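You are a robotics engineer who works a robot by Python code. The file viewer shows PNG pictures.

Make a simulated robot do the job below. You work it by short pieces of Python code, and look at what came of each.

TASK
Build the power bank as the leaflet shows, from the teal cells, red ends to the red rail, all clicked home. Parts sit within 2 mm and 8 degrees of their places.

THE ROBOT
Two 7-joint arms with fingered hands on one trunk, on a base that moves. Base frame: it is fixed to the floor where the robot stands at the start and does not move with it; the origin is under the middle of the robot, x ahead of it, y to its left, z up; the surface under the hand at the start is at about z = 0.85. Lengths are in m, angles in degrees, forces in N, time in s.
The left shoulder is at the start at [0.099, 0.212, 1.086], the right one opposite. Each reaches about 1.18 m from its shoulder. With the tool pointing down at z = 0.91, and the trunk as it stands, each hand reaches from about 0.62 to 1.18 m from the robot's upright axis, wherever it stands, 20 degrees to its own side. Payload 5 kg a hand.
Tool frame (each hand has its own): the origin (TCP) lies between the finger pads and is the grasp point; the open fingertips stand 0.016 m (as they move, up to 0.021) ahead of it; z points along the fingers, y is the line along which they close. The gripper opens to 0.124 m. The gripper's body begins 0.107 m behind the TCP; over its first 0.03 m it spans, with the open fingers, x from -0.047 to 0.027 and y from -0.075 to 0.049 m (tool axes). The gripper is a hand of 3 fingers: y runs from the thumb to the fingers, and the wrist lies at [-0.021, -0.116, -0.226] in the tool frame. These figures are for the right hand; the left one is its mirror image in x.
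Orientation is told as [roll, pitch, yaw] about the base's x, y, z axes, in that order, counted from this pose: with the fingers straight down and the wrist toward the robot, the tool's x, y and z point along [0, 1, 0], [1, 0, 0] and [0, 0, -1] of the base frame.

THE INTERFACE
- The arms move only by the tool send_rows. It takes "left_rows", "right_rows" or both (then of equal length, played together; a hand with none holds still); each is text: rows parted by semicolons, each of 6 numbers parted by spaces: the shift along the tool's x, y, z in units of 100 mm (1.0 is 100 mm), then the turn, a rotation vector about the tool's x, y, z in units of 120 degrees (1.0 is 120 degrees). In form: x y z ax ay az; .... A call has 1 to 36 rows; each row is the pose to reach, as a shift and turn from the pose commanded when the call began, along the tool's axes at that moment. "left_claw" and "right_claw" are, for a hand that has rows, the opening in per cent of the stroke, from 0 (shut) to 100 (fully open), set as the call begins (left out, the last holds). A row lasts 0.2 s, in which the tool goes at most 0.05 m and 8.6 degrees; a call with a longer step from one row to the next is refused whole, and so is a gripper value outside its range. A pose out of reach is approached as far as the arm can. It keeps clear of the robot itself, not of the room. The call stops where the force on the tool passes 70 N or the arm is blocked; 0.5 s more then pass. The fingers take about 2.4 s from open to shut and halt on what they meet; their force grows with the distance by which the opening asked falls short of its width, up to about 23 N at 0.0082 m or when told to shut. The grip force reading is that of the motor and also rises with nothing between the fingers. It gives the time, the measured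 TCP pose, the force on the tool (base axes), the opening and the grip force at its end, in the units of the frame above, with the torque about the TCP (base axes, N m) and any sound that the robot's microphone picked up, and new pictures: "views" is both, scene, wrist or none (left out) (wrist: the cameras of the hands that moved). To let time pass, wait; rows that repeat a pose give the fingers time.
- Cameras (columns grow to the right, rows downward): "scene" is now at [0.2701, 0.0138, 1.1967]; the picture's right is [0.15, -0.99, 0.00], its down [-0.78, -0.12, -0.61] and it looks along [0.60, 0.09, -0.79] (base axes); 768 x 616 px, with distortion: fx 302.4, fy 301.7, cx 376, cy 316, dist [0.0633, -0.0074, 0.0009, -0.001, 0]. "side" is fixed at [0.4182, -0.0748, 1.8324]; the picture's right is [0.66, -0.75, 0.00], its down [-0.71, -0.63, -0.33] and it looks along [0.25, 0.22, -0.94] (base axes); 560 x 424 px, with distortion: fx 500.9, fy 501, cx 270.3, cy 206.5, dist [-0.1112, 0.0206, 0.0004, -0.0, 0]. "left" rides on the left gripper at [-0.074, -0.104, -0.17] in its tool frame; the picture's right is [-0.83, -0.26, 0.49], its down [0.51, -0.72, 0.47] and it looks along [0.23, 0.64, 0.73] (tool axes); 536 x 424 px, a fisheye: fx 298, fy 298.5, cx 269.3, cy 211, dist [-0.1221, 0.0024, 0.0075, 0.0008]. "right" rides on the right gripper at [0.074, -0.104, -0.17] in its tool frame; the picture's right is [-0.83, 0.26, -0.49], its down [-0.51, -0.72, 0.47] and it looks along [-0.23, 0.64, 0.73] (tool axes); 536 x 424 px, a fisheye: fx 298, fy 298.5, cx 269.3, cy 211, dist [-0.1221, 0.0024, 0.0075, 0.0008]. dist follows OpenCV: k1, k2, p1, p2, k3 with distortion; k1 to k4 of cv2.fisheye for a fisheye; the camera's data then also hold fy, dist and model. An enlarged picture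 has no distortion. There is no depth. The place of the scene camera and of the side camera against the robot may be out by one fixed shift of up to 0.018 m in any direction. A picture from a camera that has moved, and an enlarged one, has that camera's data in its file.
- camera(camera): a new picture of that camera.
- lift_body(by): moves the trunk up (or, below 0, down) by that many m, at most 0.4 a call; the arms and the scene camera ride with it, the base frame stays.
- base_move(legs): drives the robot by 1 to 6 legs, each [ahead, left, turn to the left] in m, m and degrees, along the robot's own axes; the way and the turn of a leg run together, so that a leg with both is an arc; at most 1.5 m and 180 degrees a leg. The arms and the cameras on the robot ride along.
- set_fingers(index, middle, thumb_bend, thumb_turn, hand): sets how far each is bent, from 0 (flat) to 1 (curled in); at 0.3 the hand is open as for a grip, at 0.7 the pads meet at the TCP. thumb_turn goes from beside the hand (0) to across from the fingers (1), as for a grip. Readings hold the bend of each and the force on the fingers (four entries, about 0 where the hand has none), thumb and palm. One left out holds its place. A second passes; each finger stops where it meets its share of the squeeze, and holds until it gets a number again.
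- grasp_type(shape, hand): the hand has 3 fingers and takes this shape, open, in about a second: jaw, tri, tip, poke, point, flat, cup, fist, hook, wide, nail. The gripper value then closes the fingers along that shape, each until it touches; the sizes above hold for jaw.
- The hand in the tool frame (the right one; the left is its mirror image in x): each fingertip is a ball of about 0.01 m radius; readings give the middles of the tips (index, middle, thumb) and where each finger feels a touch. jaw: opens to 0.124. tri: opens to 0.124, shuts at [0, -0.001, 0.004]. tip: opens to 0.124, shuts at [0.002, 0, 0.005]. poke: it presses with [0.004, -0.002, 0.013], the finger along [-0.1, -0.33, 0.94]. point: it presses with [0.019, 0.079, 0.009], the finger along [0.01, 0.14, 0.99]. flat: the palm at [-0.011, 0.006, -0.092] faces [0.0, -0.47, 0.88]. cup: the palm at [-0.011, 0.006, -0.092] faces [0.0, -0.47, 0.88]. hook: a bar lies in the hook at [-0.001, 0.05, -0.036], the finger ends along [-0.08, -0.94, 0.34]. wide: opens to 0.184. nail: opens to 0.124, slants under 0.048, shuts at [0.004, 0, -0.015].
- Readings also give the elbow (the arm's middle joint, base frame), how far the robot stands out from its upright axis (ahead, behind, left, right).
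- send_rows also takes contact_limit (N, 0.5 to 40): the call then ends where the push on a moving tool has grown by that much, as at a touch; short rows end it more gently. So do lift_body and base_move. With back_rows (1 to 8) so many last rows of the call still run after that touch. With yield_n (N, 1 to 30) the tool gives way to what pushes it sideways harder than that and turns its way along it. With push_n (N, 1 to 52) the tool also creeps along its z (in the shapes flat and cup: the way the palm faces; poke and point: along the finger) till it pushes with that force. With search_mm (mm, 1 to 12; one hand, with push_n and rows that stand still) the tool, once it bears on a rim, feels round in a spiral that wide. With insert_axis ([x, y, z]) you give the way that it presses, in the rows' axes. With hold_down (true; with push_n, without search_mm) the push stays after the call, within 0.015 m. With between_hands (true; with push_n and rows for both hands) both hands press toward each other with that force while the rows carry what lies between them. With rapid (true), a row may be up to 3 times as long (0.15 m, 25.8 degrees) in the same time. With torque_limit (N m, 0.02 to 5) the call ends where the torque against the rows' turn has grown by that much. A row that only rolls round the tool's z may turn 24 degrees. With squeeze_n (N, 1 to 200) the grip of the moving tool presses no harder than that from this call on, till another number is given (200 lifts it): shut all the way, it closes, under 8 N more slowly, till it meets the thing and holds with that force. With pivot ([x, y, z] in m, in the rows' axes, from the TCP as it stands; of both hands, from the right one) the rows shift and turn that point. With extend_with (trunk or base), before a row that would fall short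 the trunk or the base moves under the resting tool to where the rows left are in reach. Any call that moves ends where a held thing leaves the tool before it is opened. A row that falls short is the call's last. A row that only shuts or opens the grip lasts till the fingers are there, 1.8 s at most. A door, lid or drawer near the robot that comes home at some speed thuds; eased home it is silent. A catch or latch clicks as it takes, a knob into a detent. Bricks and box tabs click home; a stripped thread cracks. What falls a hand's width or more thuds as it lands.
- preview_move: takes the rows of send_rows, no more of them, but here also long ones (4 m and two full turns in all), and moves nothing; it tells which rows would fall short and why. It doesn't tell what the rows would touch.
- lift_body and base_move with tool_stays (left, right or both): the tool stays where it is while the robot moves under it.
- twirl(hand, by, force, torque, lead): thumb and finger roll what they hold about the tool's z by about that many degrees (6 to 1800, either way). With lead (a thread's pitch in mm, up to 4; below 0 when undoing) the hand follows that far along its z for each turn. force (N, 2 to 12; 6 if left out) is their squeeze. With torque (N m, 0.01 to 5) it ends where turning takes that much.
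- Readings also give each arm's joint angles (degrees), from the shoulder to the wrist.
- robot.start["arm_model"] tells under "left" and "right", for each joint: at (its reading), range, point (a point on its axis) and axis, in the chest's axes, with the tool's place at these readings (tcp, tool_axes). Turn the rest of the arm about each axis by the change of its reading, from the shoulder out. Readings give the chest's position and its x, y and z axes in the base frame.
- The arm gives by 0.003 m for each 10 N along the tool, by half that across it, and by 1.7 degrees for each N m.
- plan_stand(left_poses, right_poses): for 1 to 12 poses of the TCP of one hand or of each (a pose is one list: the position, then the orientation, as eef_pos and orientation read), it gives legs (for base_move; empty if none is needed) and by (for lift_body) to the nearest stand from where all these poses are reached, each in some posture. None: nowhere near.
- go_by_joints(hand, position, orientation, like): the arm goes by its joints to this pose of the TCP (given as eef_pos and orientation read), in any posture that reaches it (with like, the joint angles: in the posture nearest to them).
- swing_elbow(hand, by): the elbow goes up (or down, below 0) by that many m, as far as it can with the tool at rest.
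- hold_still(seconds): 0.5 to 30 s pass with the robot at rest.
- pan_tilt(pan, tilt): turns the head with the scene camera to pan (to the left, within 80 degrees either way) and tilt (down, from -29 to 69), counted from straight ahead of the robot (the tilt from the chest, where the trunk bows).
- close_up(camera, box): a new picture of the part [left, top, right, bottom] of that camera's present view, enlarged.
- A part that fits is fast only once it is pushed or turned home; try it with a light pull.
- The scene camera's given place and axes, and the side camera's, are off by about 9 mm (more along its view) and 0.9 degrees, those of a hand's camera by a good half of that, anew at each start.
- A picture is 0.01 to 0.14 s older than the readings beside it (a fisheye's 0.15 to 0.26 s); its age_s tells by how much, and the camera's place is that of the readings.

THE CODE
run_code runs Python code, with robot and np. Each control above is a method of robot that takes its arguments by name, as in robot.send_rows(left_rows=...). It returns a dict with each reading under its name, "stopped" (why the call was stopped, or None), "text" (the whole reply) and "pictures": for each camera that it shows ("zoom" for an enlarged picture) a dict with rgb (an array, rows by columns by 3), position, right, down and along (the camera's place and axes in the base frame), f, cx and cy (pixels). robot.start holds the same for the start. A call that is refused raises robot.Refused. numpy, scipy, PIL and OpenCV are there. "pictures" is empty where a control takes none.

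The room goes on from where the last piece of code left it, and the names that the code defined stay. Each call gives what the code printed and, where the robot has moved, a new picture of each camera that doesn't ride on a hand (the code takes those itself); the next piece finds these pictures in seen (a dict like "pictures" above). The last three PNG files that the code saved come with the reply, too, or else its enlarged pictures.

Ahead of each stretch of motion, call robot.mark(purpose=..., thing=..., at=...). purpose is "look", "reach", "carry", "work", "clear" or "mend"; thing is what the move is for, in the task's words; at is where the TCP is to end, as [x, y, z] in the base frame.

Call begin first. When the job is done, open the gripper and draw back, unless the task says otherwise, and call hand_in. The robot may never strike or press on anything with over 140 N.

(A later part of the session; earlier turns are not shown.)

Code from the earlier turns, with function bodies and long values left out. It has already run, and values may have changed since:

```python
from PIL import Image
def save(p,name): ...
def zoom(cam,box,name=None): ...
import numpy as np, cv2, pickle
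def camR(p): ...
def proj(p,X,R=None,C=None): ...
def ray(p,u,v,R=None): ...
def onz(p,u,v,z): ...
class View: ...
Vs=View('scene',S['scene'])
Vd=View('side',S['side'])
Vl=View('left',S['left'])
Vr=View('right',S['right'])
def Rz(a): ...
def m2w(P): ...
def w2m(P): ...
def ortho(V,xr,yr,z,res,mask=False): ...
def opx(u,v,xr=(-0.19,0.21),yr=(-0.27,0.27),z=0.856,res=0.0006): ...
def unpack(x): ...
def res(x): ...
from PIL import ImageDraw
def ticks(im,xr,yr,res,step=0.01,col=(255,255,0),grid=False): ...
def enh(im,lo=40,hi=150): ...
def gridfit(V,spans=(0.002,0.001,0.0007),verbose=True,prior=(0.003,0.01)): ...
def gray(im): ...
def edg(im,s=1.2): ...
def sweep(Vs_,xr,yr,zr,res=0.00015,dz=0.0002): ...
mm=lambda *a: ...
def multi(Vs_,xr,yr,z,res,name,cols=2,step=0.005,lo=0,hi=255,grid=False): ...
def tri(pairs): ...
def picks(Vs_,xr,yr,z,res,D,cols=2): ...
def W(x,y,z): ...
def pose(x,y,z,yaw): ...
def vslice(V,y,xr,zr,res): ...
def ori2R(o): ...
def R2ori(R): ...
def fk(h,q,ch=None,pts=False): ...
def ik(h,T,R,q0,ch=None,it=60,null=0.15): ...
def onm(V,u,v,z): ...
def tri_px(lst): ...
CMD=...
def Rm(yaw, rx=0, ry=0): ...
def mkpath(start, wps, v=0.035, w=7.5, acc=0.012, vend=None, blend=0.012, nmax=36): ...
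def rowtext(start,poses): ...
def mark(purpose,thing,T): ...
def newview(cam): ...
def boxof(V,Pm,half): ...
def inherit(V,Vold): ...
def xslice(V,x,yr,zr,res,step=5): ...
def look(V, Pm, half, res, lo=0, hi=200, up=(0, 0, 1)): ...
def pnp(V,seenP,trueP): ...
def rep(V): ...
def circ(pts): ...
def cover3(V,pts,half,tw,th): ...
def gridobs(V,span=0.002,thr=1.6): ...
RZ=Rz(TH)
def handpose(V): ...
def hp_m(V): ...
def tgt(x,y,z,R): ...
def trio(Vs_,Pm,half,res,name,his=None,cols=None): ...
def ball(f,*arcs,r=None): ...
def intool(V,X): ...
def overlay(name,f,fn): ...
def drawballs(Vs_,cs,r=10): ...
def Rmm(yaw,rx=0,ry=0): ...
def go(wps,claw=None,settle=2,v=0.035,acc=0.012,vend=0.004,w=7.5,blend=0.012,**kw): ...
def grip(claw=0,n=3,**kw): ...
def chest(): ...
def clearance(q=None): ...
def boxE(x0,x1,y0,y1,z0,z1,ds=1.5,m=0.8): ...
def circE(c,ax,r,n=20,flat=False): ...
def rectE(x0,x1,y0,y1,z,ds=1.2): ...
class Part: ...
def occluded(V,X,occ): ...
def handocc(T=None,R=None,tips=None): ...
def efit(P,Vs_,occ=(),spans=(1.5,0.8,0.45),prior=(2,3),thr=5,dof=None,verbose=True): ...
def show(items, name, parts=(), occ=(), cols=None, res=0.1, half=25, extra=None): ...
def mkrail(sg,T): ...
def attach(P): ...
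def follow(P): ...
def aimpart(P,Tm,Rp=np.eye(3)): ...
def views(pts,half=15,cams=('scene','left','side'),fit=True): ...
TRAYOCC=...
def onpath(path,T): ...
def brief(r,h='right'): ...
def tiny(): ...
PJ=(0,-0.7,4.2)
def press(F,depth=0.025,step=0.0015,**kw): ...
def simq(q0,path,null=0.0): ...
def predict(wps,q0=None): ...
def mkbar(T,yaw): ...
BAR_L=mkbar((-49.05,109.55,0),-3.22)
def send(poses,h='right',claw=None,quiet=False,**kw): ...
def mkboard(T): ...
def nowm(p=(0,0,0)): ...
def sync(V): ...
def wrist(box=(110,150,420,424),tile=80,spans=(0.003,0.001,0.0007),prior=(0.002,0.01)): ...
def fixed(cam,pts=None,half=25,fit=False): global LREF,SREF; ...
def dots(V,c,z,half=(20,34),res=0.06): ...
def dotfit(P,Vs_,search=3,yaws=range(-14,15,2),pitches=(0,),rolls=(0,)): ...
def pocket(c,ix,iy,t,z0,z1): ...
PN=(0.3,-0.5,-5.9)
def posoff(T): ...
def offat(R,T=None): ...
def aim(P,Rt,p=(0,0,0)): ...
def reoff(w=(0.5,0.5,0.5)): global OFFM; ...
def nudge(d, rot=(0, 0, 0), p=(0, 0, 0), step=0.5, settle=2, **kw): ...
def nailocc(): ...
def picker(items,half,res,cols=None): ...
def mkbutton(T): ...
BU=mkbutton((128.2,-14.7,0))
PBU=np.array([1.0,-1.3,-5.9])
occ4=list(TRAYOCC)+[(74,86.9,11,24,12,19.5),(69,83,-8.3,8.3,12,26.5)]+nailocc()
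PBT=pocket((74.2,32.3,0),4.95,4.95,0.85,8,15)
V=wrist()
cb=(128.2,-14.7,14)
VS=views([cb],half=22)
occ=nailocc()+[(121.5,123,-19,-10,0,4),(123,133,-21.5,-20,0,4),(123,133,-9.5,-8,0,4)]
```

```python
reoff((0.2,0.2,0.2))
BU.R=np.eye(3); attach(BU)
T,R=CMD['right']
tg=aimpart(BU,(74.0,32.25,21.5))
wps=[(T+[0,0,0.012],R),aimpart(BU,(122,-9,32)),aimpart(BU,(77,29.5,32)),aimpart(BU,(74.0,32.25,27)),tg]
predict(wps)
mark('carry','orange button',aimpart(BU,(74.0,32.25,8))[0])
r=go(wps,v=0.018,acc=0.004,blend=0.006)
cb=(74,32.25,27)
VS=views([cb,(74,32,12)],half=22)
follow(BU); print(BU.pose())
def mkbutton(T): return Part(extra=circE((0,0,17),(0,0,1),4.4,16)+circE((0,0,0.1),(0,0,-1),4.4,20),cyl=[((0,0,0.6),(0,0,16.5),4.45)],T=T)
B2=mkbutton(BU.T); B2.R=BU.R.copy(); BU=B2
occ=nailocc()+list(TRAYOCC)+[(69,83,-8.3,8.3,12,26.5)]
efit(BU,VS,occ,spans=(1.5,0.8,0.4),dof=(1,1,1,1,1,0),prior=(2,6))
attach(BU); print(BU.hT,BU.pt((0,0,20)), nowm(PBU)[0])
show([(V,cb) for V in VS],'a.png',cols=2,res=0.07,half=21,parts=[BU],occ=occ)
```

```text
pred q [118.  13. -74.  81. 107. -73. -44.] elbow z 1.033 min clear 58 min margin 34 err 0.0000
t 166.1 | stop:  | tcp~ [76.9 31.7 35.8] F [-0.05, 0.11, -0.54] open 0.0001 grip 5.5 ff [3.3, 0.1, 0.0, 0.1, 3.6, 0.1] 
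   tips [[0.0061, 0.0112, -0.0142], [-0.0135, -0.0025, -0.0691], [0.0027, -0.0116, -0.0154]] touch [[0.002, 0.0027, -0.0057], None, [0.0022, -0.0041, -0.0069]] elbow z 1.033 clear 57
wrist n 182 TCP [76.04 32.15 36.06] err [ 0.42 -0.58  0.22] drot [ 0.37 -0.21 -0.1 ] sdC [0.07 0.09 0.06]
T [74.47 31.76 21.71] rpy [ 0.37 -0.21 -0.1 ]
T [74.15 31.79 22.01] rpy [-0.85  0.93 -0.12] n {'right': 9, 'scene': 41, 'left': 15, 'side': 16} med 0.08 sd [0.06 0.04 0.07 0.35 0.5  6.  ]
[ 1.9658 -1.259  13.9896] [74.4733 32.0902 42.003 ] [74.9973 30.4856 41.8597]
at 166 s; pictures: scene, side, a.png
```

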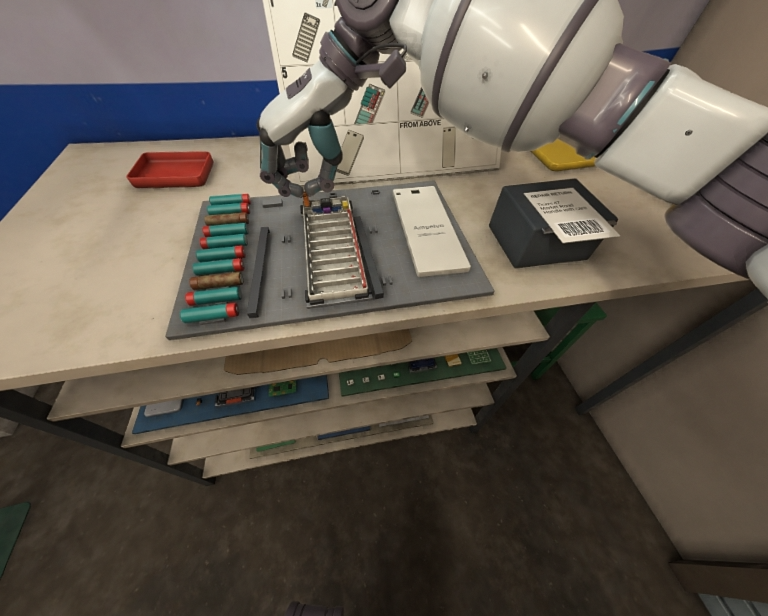

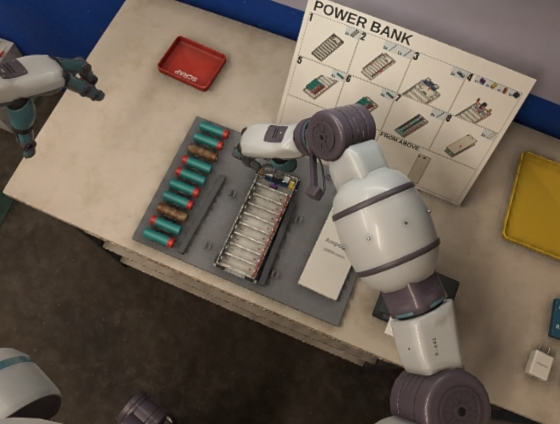

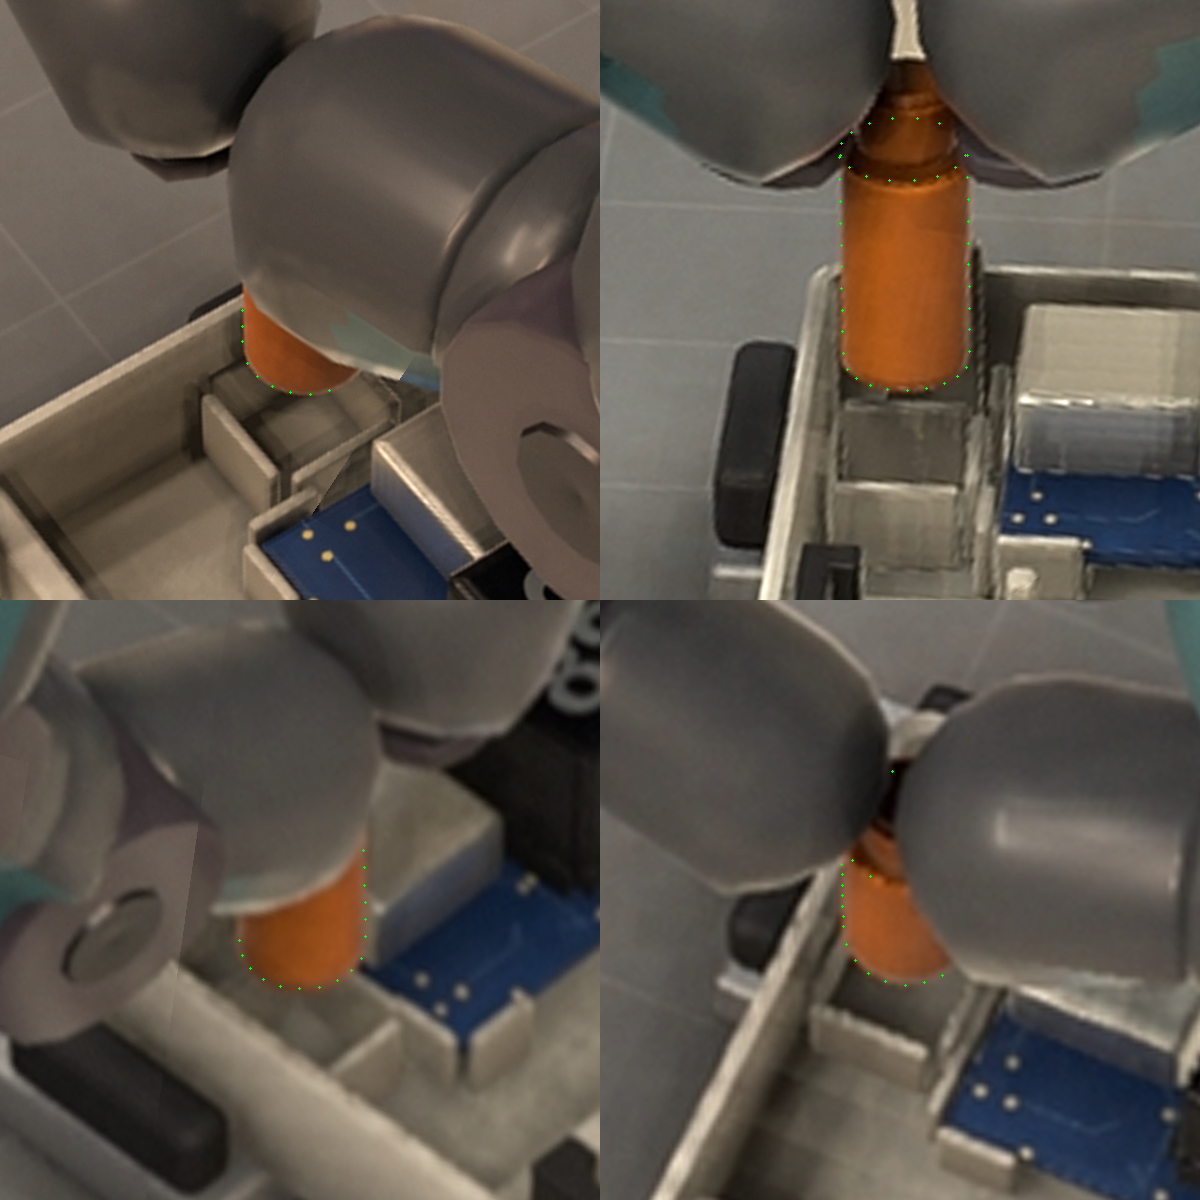

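```python
r=nudge((0,0.3,-5.3),step=1.8,contact_limit=1.5)
V=wrist(); sync(V); follow(BU); print(BU.pose()); tiny()
```

```text
t 167.5 | stop:  | tcp~ [74.7 32.6 29.8] F [0.09, 0.15, 0.16] open 0.0001 grip 5.0 ff [3.2, 0.1, 0.0, 0.1, 3.6, 0.1] 
   tips [[0.0061, 0.0112, -0.0142], [-0.0135, -0.0025, -0.0691], [0.0027, -0.0116, -0.0154]] touch [[0.0024, 0.0025, -0.005], None, [0.0013, -0.0036, -0.0068]] elbow z 1.0248 clear 51
wrist n 174 TCP [75.65 32.78 30.5 ] err [ 0.03 -0.25 -0.04] drot [ 0.41 -0.2  -0.11] sdC [0.08 0.1  0.07]
T [73.76 32.43 16.45] rpy [-0.81  0.93 -0.12]
at 168 s; pictures: scene, side
```

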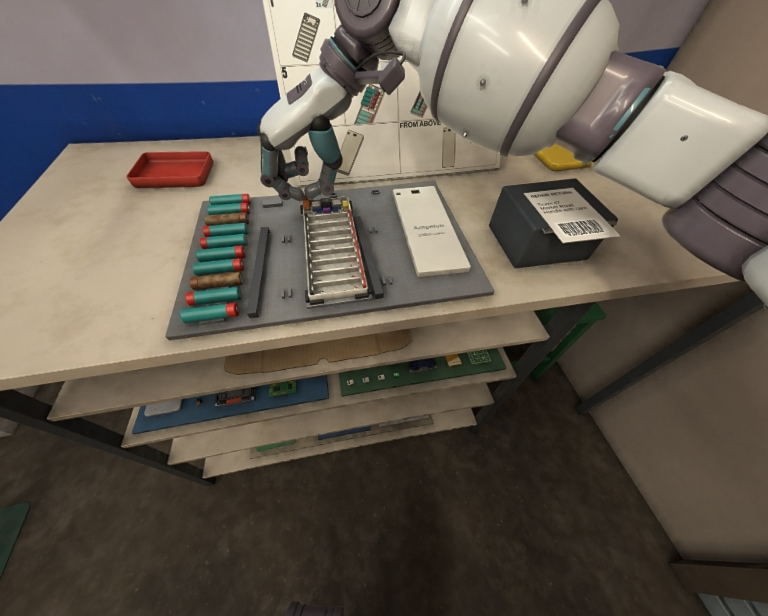

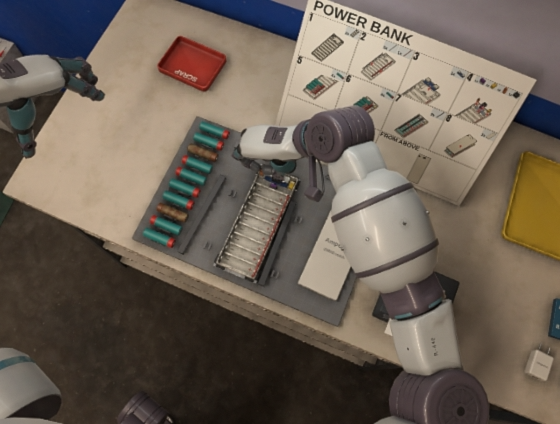

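```python
T,R=CMD['right']; d=RZ@np.array([0.15,-0.1,0])/1000
p=[(T+d+[0,0,-0.0011*k],R) for k in range(1,10)]
r=send(p,contact_limit=2.0)
cb=(74,32.25,20)
VS=views([cb],half=22)
follow(BU); print(BU.pose())
show([(V,cb) for V in VS],'a.png',cols=2,res=0.07,half=21)
```

```text
t 170.0 | stop: stopped in row 9 (right hand): the force on the tool changed by as much as was asked; the commanded pose now lies on the row's line, as far along as t | tcp~ [75.7 32.8 23.2] F [0.0, 0.4, 0.0] open 0.0005 grip 5.3 ff [4.0, 0.1, 0.1, 0.1, 4.0, 0.1] 
   tips [[0.0061, 0.0112, -0.0142], [-0.0135, -0.0025, -0.0691], [0.0031, -0.0116, -0.017]] touch [[0.0021, 0.003, -0.0071], None, [0.0026, -0.0036, -0.0067]] elbow z 1.0194 clear 45
wrist n 163 TCP [75.91 33.05 22.26] err [ 0.14  0.12 -0.92] drot [ 0.37 -0.16 -0.1 ] sdC [0.08 0.1  0.07]
T [74.01 32.7   8.21] rpy [-0.85  0.98 -0.12]
at 170 s; pictures: scene, side, a.png
```

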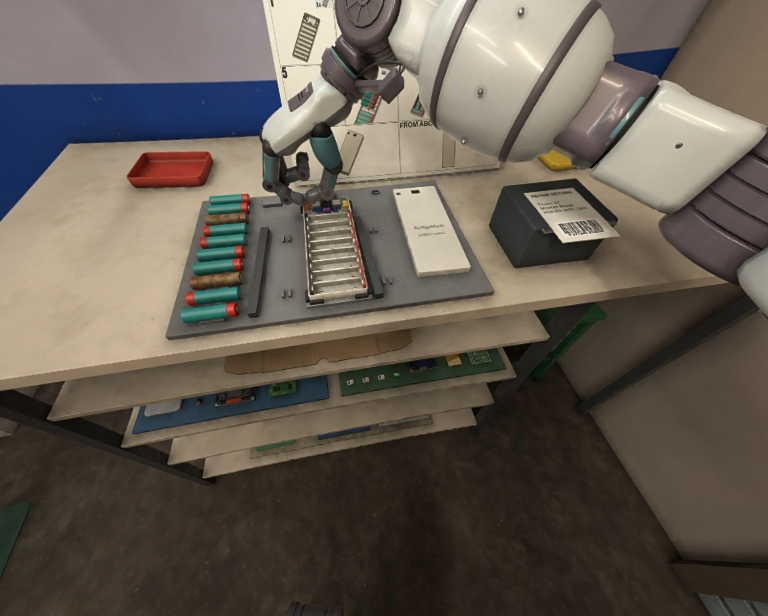

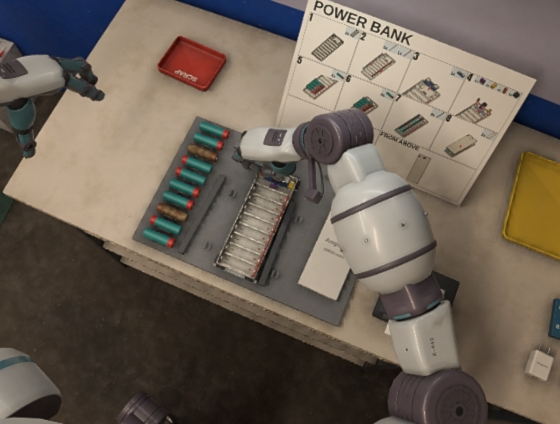

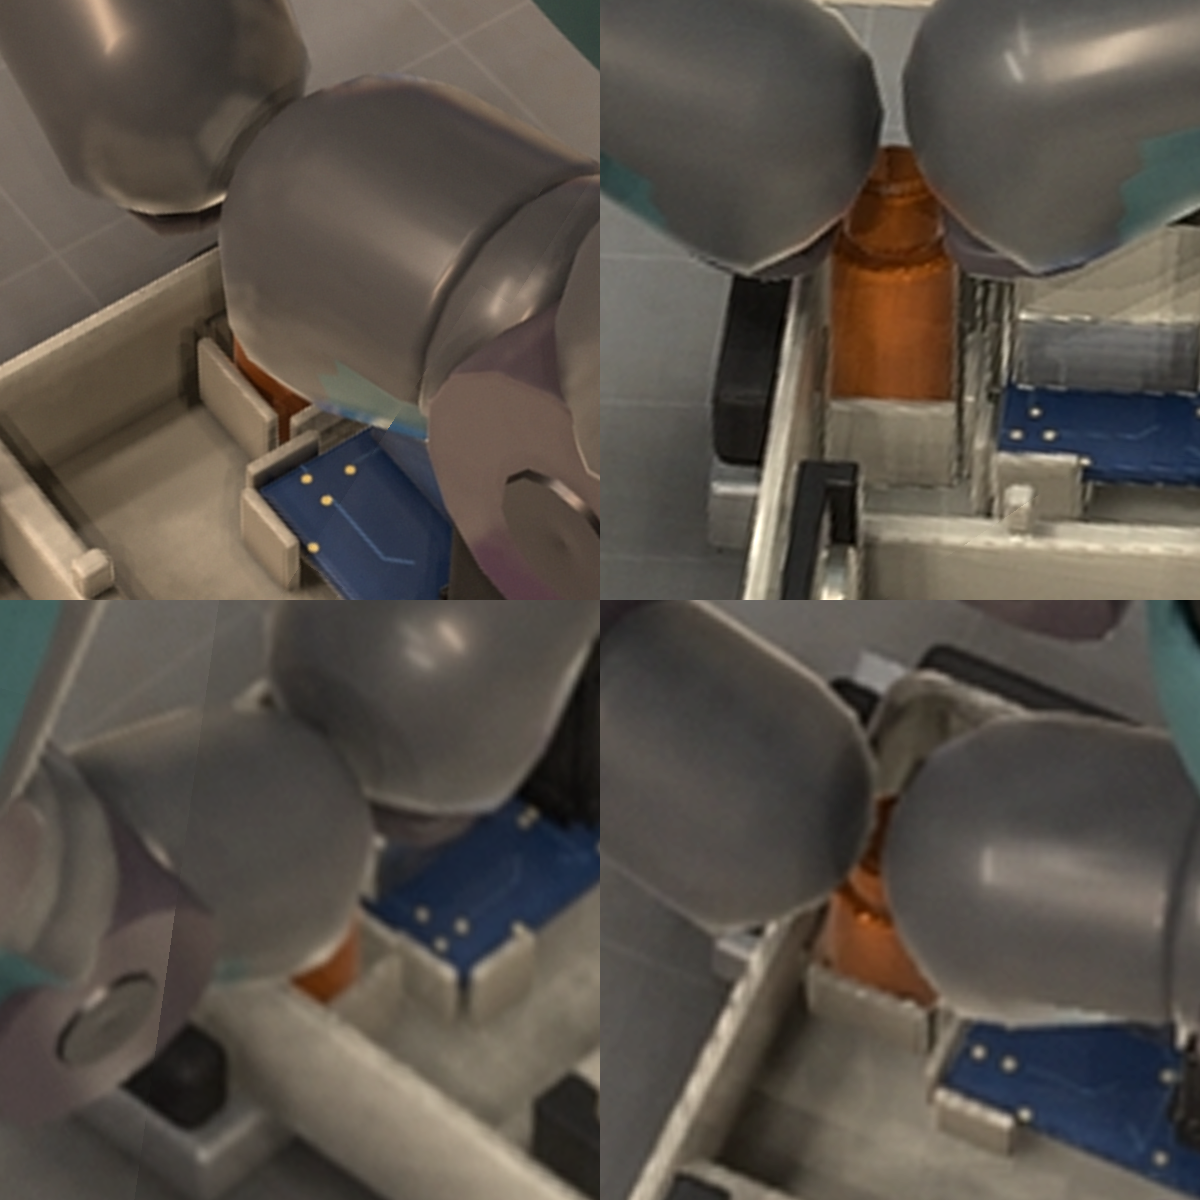

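```python
pts=[(x,y,9) for x in np.arange(-128.25,130,28.5) for y in (110,135,165,195)]
VC=[fixed(cm,pts,16,fit=(cm!='side')) for cm in ('scene','left','side')]
multi([VC[1],VC[2],VC[0]],(-145,145),(95,210),9.2,0.25,'a.png',cols=3,step=0.01,hi=200)
items=[(V,p) for p in [(-128.25,133,9),(-128.25,198,9),(-99.75,198,9)] for V in VC]
show(items,'b.png',cols=3,res=0.09,half=19)
```

```text
at 170 s; pictures: a.png, b.png
```

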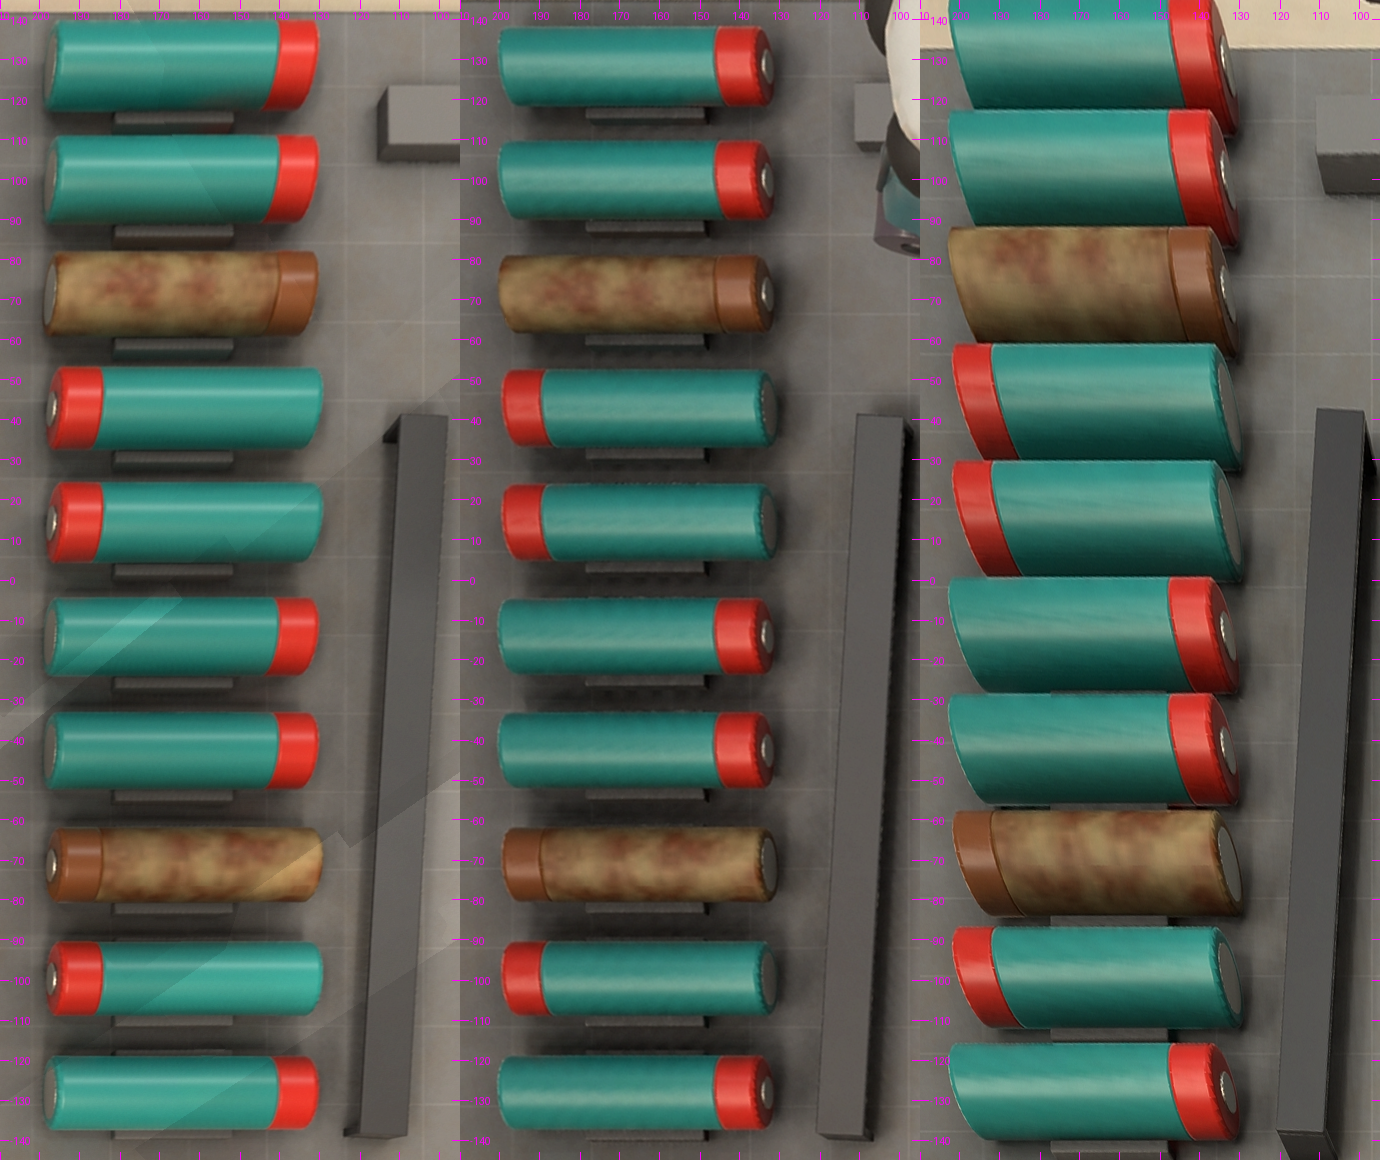

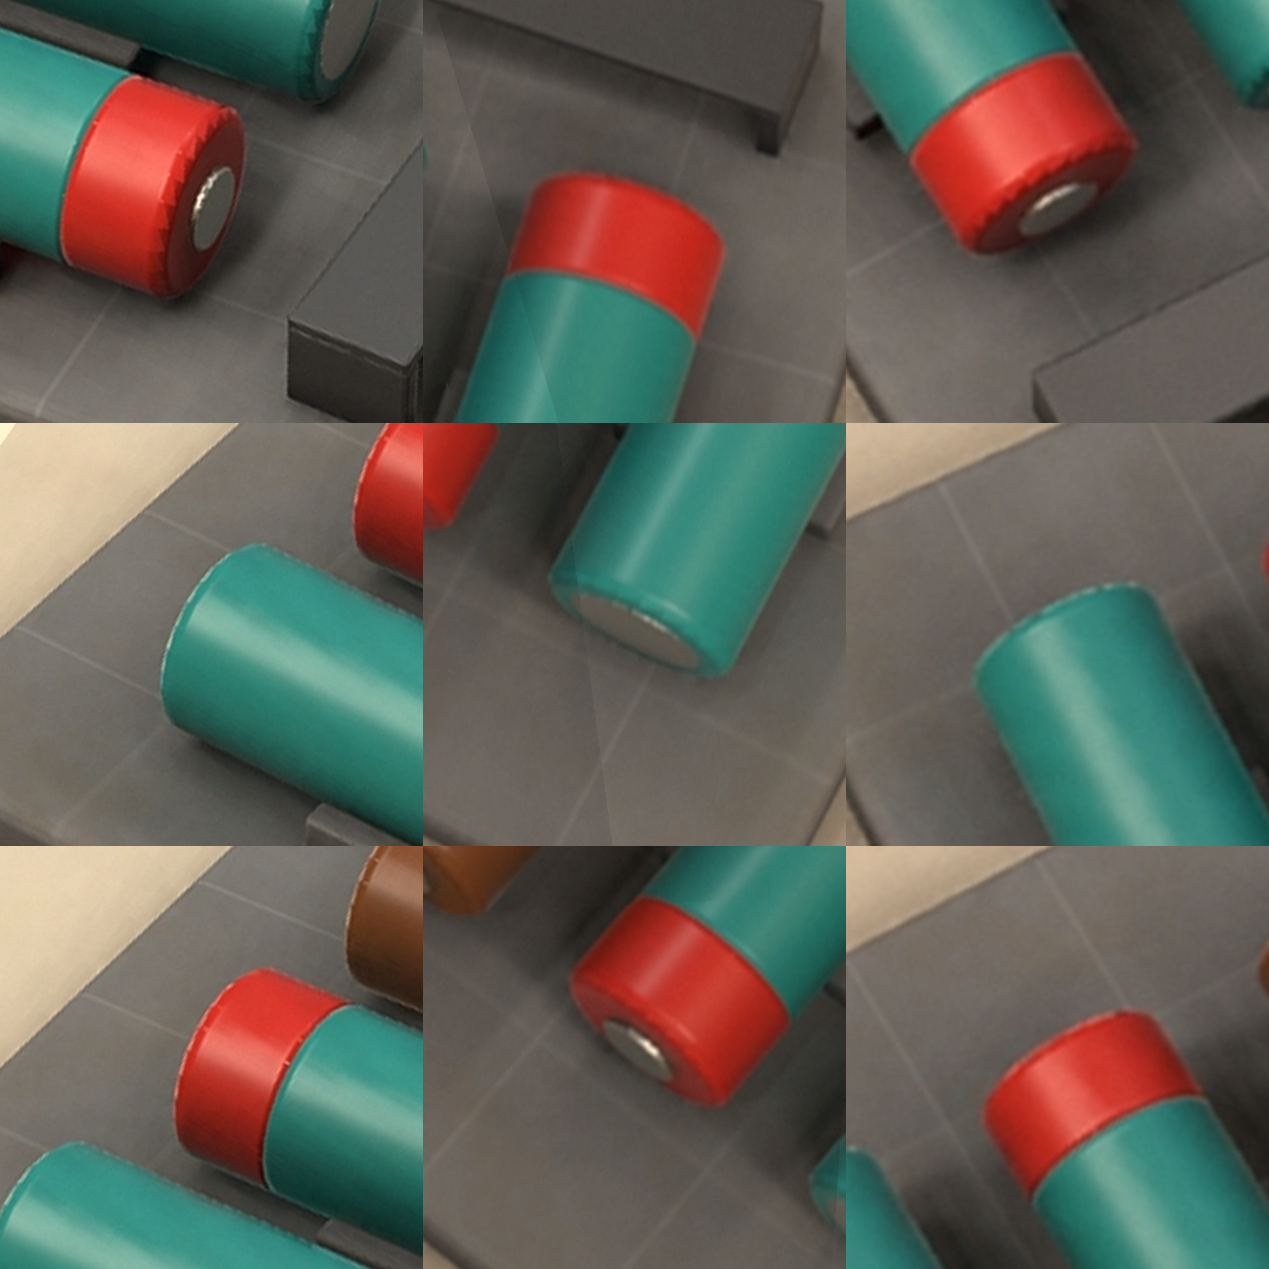

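```python
items=[(V,(115,95,6)) for V in (Vs,Vd,Vl,Vr)]
show(items,'a.png',cols=2,res=0.12,half=36); fp=picker(items,36,0.12,cols=2)
def mkcell(T,flip=False):
    # own +y = flat (teal) end, own -y = red end
    P=Part(extra=circE((0,-32.0,0),(0,-1,0),8.9,24)+circE((0,32.3,0),(0,1,0),8.9,24)+circE((0,-21.5,0),(0,1,0),9.25,24),cyl=[((0,-30,0),(0,30,0),9.2)],T=T,yaw=180 if flip else 0)
    P.E=[e if i<48 else (e[0],e[1],e[3],e[3]) for i,e in enumerate(P.E)]
    return P
FLIP={1,5,6}
CE={i:mkcell((-128.25+28.5*i,165,9.2),i in FLIP) for i in (0,1,3,4,5,6,8,9)}
for i,P in CE.items():
    print(i,end=' '); efit(P,VC,spans=(1.0,0.6,0.4),dof=(1,1,1,0,0,1))
efit(BAR_L,VC,spans=(1.0,0.6,0.4),dof=(1,1,0,0,0,1))
show([(V,(-114,165,9)) for V in VC],'b.png',cols=3,res=0.16,half=40,parts=[CE[0],CE[1]])
```

```text
0 T [-128.07  165.32    9.25] rpy [0.   0.   0.09] n {'scene': 103, 'left': 89, 'side': 93} med 0.07 sd [0.02 0.03 0.03 3.   3.   0.04]
1 T [-99.48 165.35   9.13] rpy [   0.      0.   -179.97] n {'scene': 96, 'left': 97, 'side': 90} med 0.07 sd [0.02 0.02 0.04 3.   3.   0.04]
3 T [-42.46 165.32   9.13] rpy [0.   0.   0.07] n {'scene': 101, 'left': 88, 'side': 96} med 0.10 sd [0.03 0.03 0.04 3.   3.   0.05]
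4 T [-14.02 165.28   9.23] rpy [0.  0.  0.1] n {'scene': 102, 'left': 89, 'side': 95} med 0.08 sd [0.03 0.02 0.03 3.   3.   0.06]
5 T [ 14.53 165.28   9.13] rpy [   0.      0.   -179.83] n {'scene': 81, 'left': 96, 'side': 85} med 0.08 sd [0.03 0.02 0.04 3.   3.   0.06]
6 T [ 43.05 165.28   9.14] rpy [   0.      0.   -179.99] n {'scene': 65, 'left': 96, 'side': 91} med 0.07 sd [0.03 0.02 0.03 3.   3.   0.06]
8 T [ 99.99 165.28   9.23] rpy [ 0.    0.   -0.03] n {'scene': 74, 'left': 84, 'side': 93} med 0.08 sd [0.03 0.02 0.03 3.   3.   0.06]
9 T [128.56 165.28   9.02] rpy [ 0.    0.   -0.03] n {'scene': 88, 'left': 82, 'side': 93} med 0.09 sd [0.03 0.03 0.03 3.   3.   0.05]
T [-48.89 109.61   0.  ] rpy [ 0.    0.   -3.24] n {'scene': 157, 'left': 151, 'side': 122} med 0.09 sd [0.02 0.01 2.   3.   3.   0.01]
at 170 s; pictures: a.png, b.png
```

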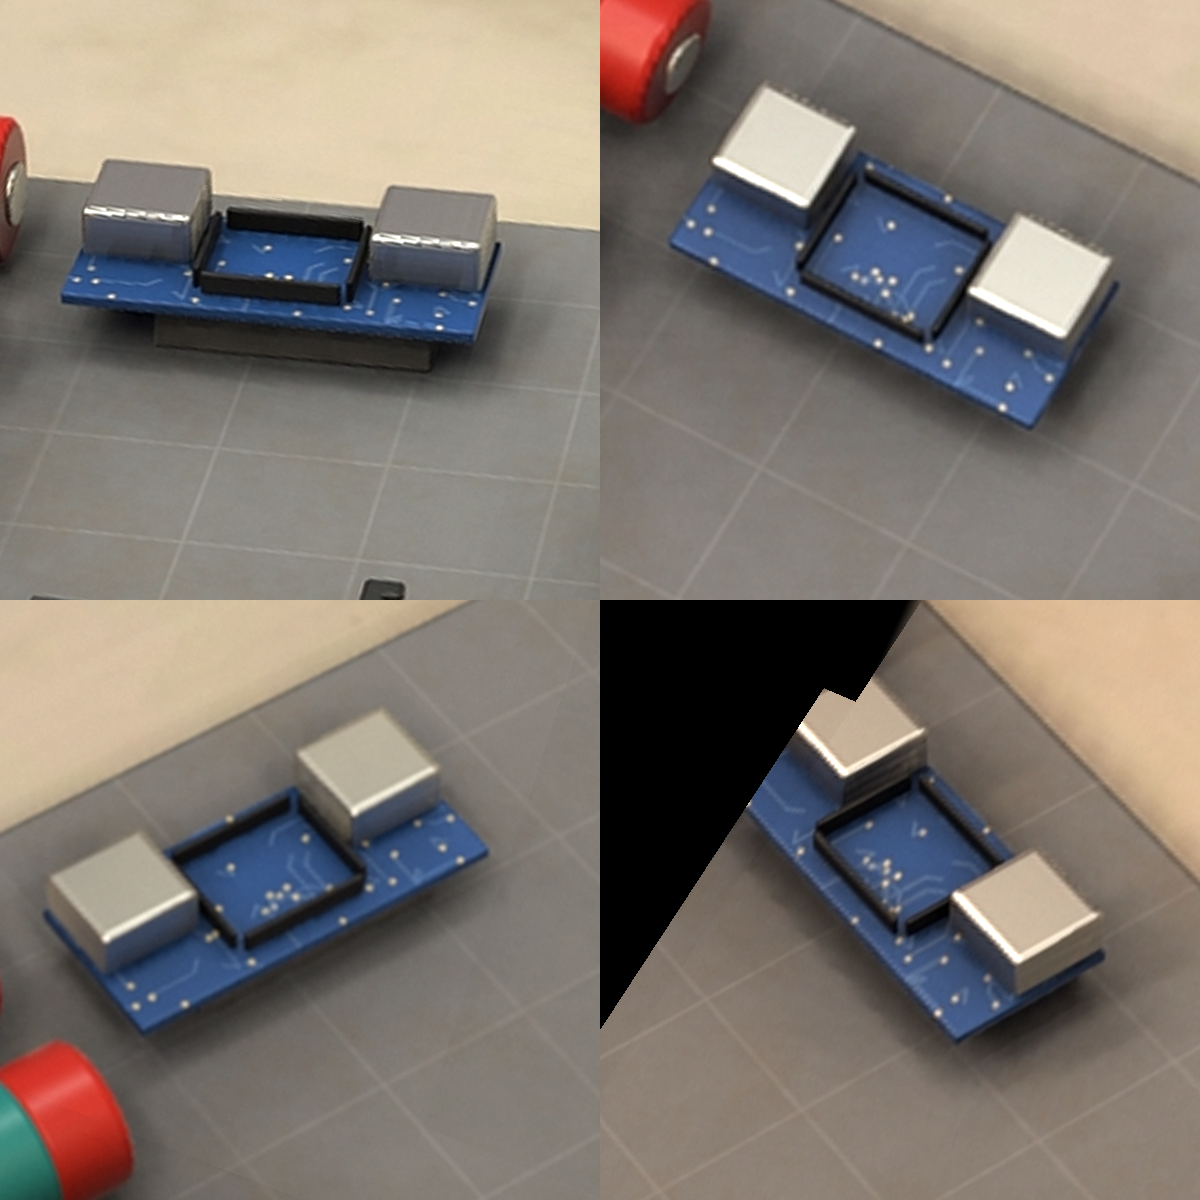

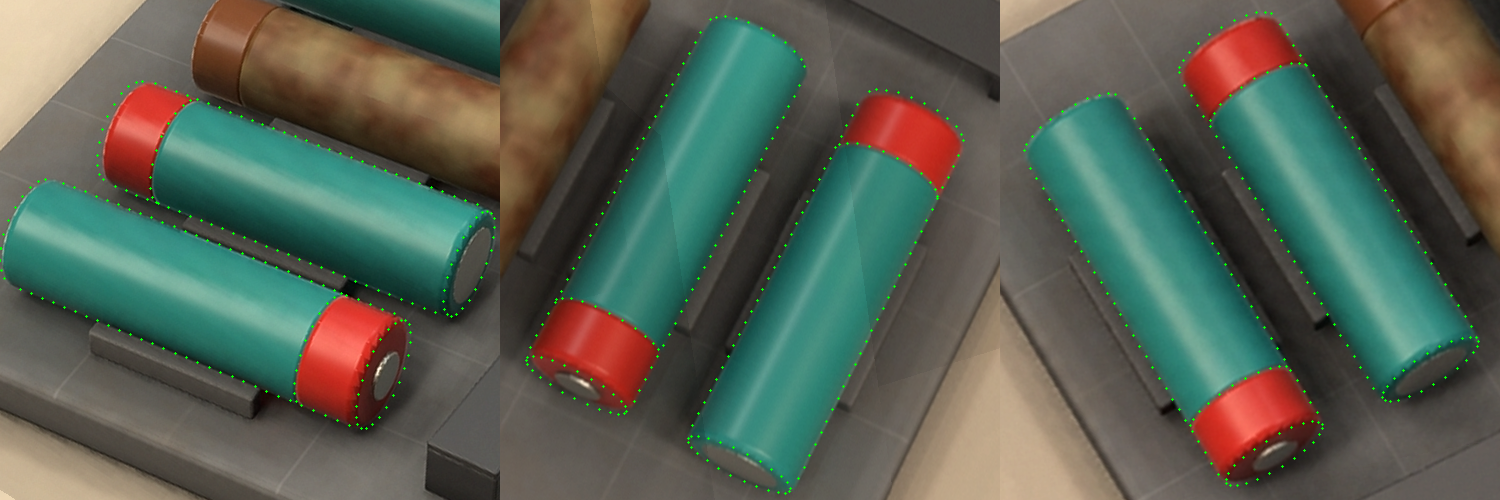

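```python
items=[(V,(115,105,6)) for V in VC]
show(items,'a.png',cols=3,res=0.08,half=20); fp=picker(items,20,0.08,cols=3)
Vx=fixed('scene',[(74,y,z) for y in (-30,0,30,60,100) for z in (25,55,85)],25,fit=True)
# slice through the fingers' plane
Tn,Rn=nowm()
ys=np.arange(110,-35,-0.12); zs=np.arange(100,5,-0.12); Y,Z=np.meshgrid(ys,zs)
im=enh(Vx.sample(m2w(np.stack([Y*0+73,Y,Z],-1)/1000)),0,200); I=Image.fromarray(im); D=ImageDraw.Draw(I)
for y in range(-30,111,10): u=(110-y)/0.12; D.line([u,0,u,len(zs)],fill=(255,0,255)); D.text((u+2,2),str(y),fill=(255,255,0))
for z in range(10,101,10): v=(100-z)/0.12; D.line([0,v,len(ys),v],fill=(255,0,255)); D.text((2,v+2),str(z),fill=(255,255,0))
I.save('b.png'); print(Tn,Rn)
```

```text
[75.9146 33.0542 22.2571] [[-1.      0.0073  0.005 ]
 [ 0.0076  0.998   0.0634]
 [-0.0045  0.0634 -0.998 ]]
at 170 s; pictures: a.png, b.png
```

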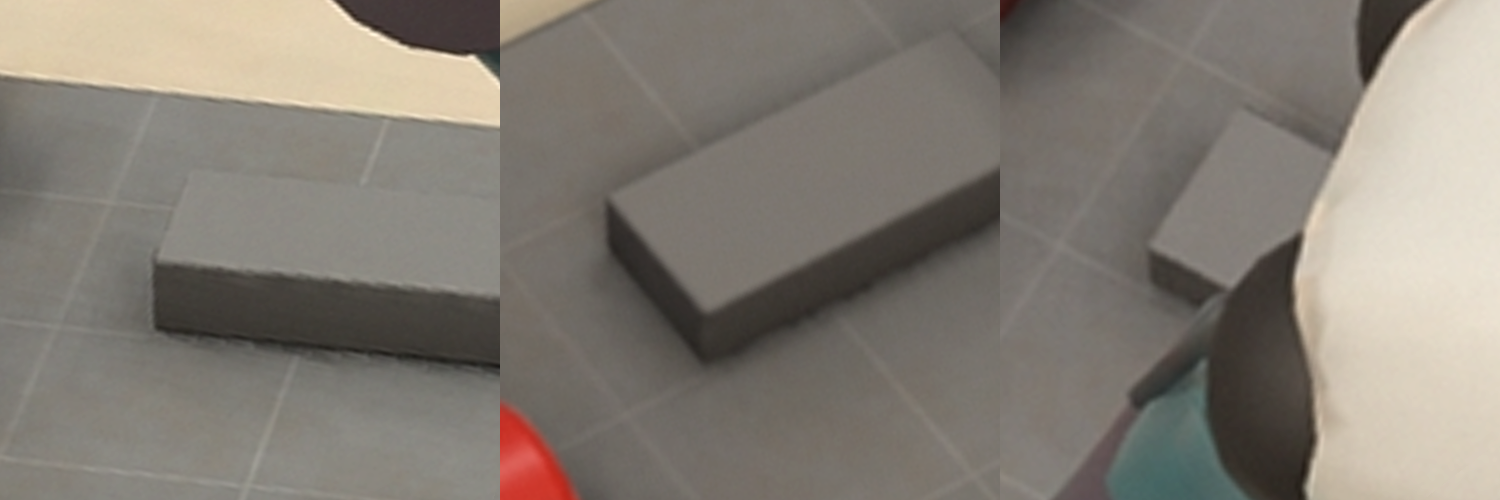

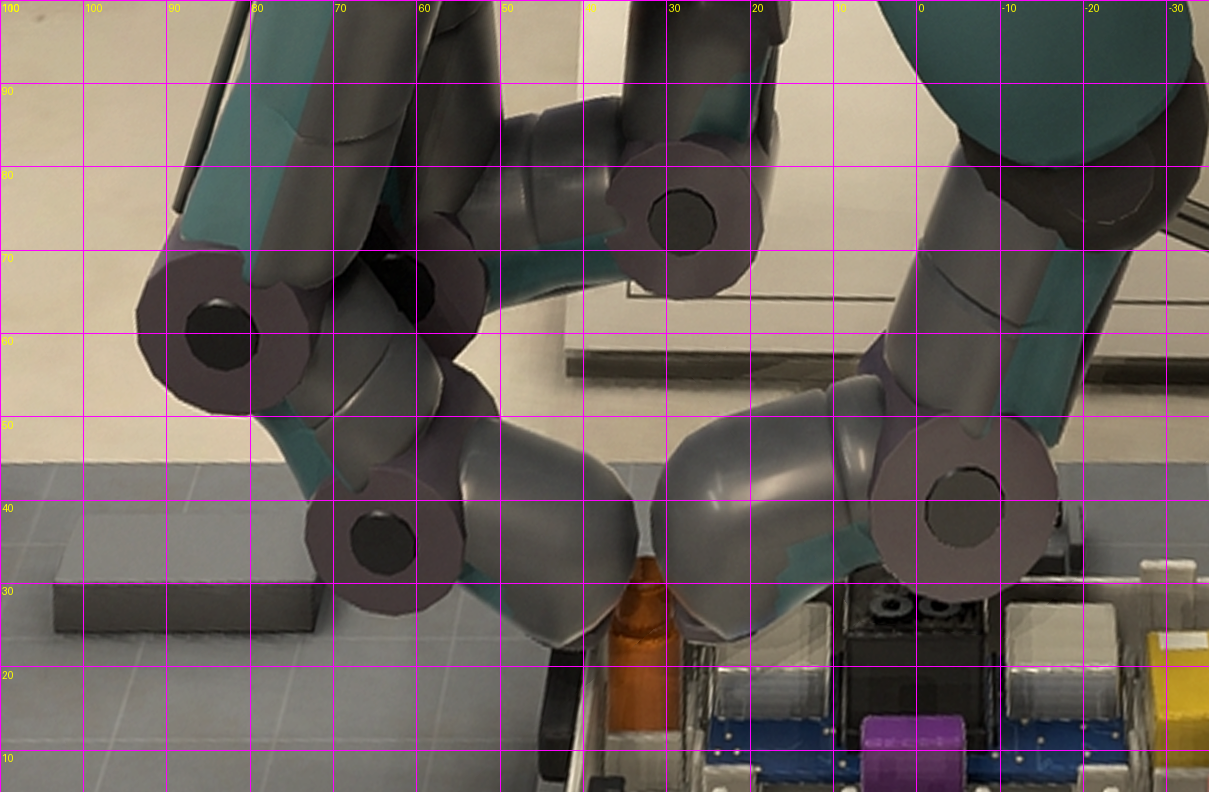

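```python
print(fp((157,258),(705,312),(1150,248)),fp((192,172),(612,198),(1245,112)))
reoff((0.3,0.3,0.8))
T,R=CMD['right']
Rb=Rmm(82.5,3); cbar=BAR_L.pt((0,0,9.3))
tg=aim(cbar+[0,0,4.5],Rb,PN)
wps=[(T+[0,0,0.014],R),aim((40,55,46),Rmm(88,3),PN),aim(cbar+[6,-4,28],Rb,PN),aim(cbar+[0,0,18],Rb,PN),tg]
predict(wps)
for P_,yaw in [((-128,165.3,15),90),((128.5,165.3,15),90),((-116,0,33),90),((-27.5,0,33),90)]:
    predict([aim((P_[0],P_[1],60),Rmm(yaw,3),PJ),aim(P_,Rmm(yaw,3),PJ)])
```

```text
(array([110.86, 111.78,   6.83]), np.float64(0.12)) (array([125.17, 111.68,   6.57]), np.float64(0.23))
pred q [117.  16. -79. 104.  95. -61. -16.] elbow z 1.024 min clear 55 min margin 36 err 0.0000
pred q [118.  12. -80. 111.  94. -61. -12.] elbow z 1.031 min clear 56 min margin 33 err 0.0000
pred q [119.  -4. -76.  63. 105. -71. -46.] elbow z 1.042 min clear 56 min margin 19 err 0.0000
pred q [116.  30. -74. 115. 104. -68. -27.] elbow z 1.023 min clear 55 min margin 29 err 0.0000
pred q [116.  24. -73. 101. 106. -71. -35.] elbow z 1.024 min clear 56 min margin 37 err 0.0000
at 170 s; pictures: none, as the robot has not moved
```

```python
mark('clear','orange button',T+[0,0,0.012])
p=[(T+[0,0,z/1000],R) for z in (0,0.5,3,7,12)]
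r=send(p,claw=10,quiet=True)
mark('reach','left bar',aim(cbar,Rb,PN)[0])
r=go(wps[1:],v=0.03)
VS=views([cbar,(74,32,22)],half=24)
print(nowm(PN)[0],cbar)
BU=Part(extra=circE((0,0,22.5),(0,0,1),3.35,14)+circE((0,0,17),(0,0,1),4.5,16),cyl=[((0,0,7.5),(0,0,16.5),4.5),((0,0,19.5),(0,0,22),3.35)],T=(74,32.25,7.8))
efit(BU,VS,list(TRAYOCC)+nailocc()+[(69,83,-8.3,8.3,12,26.5)],spans=(1.0,0.6,0.35),dof=(1,1,1,1,1,0))
show([(V,cbar) for V in VS[:3]]+[(V,(74,32,22)) for V in VS[1:]],'a.png',cols=3,res=0.09,half=22,parts=[BU],occ=nailocc())
```

```text
t 174.7 | stop:  | tcp~ [-48.6 110.7   8.9] F [0.1, -0.15, 1.63] open 0.0127 grip 0.0 ff [1.4, 0.0, 0.0, 0.1, 0.0, 0.0] 
   tips [[0.006, 0.0158, -0.015], [-0.0133, -0.0041, -0.0564], [0.0028, -0.0168, -0.0172]] touch [[0.0009, 0.0211, -0.0069], None, None] elbow z 1.0128 clear 46
wrist n 140 TCP [-48.9  111.86   9.48] err [-0.37  1.49  1.55] drot [ 0.15 -0.13 -0.31] sdC [0.05 0.08 0.08]
[-49.2779 111.0839  15.3452] [-48.8896 109.6135   9.3   ]
T [74.27 32.26  7.75] rpy [-1.38 -0.62 -0.  ] n {'right': 46, 'scene': 45, 'left': 39, 'side': 17} med 0.09 sd [0.05 0.02 0.05 0.25 0.48 3.  ]
at 175 s; pictures: scene, side, a.png
```

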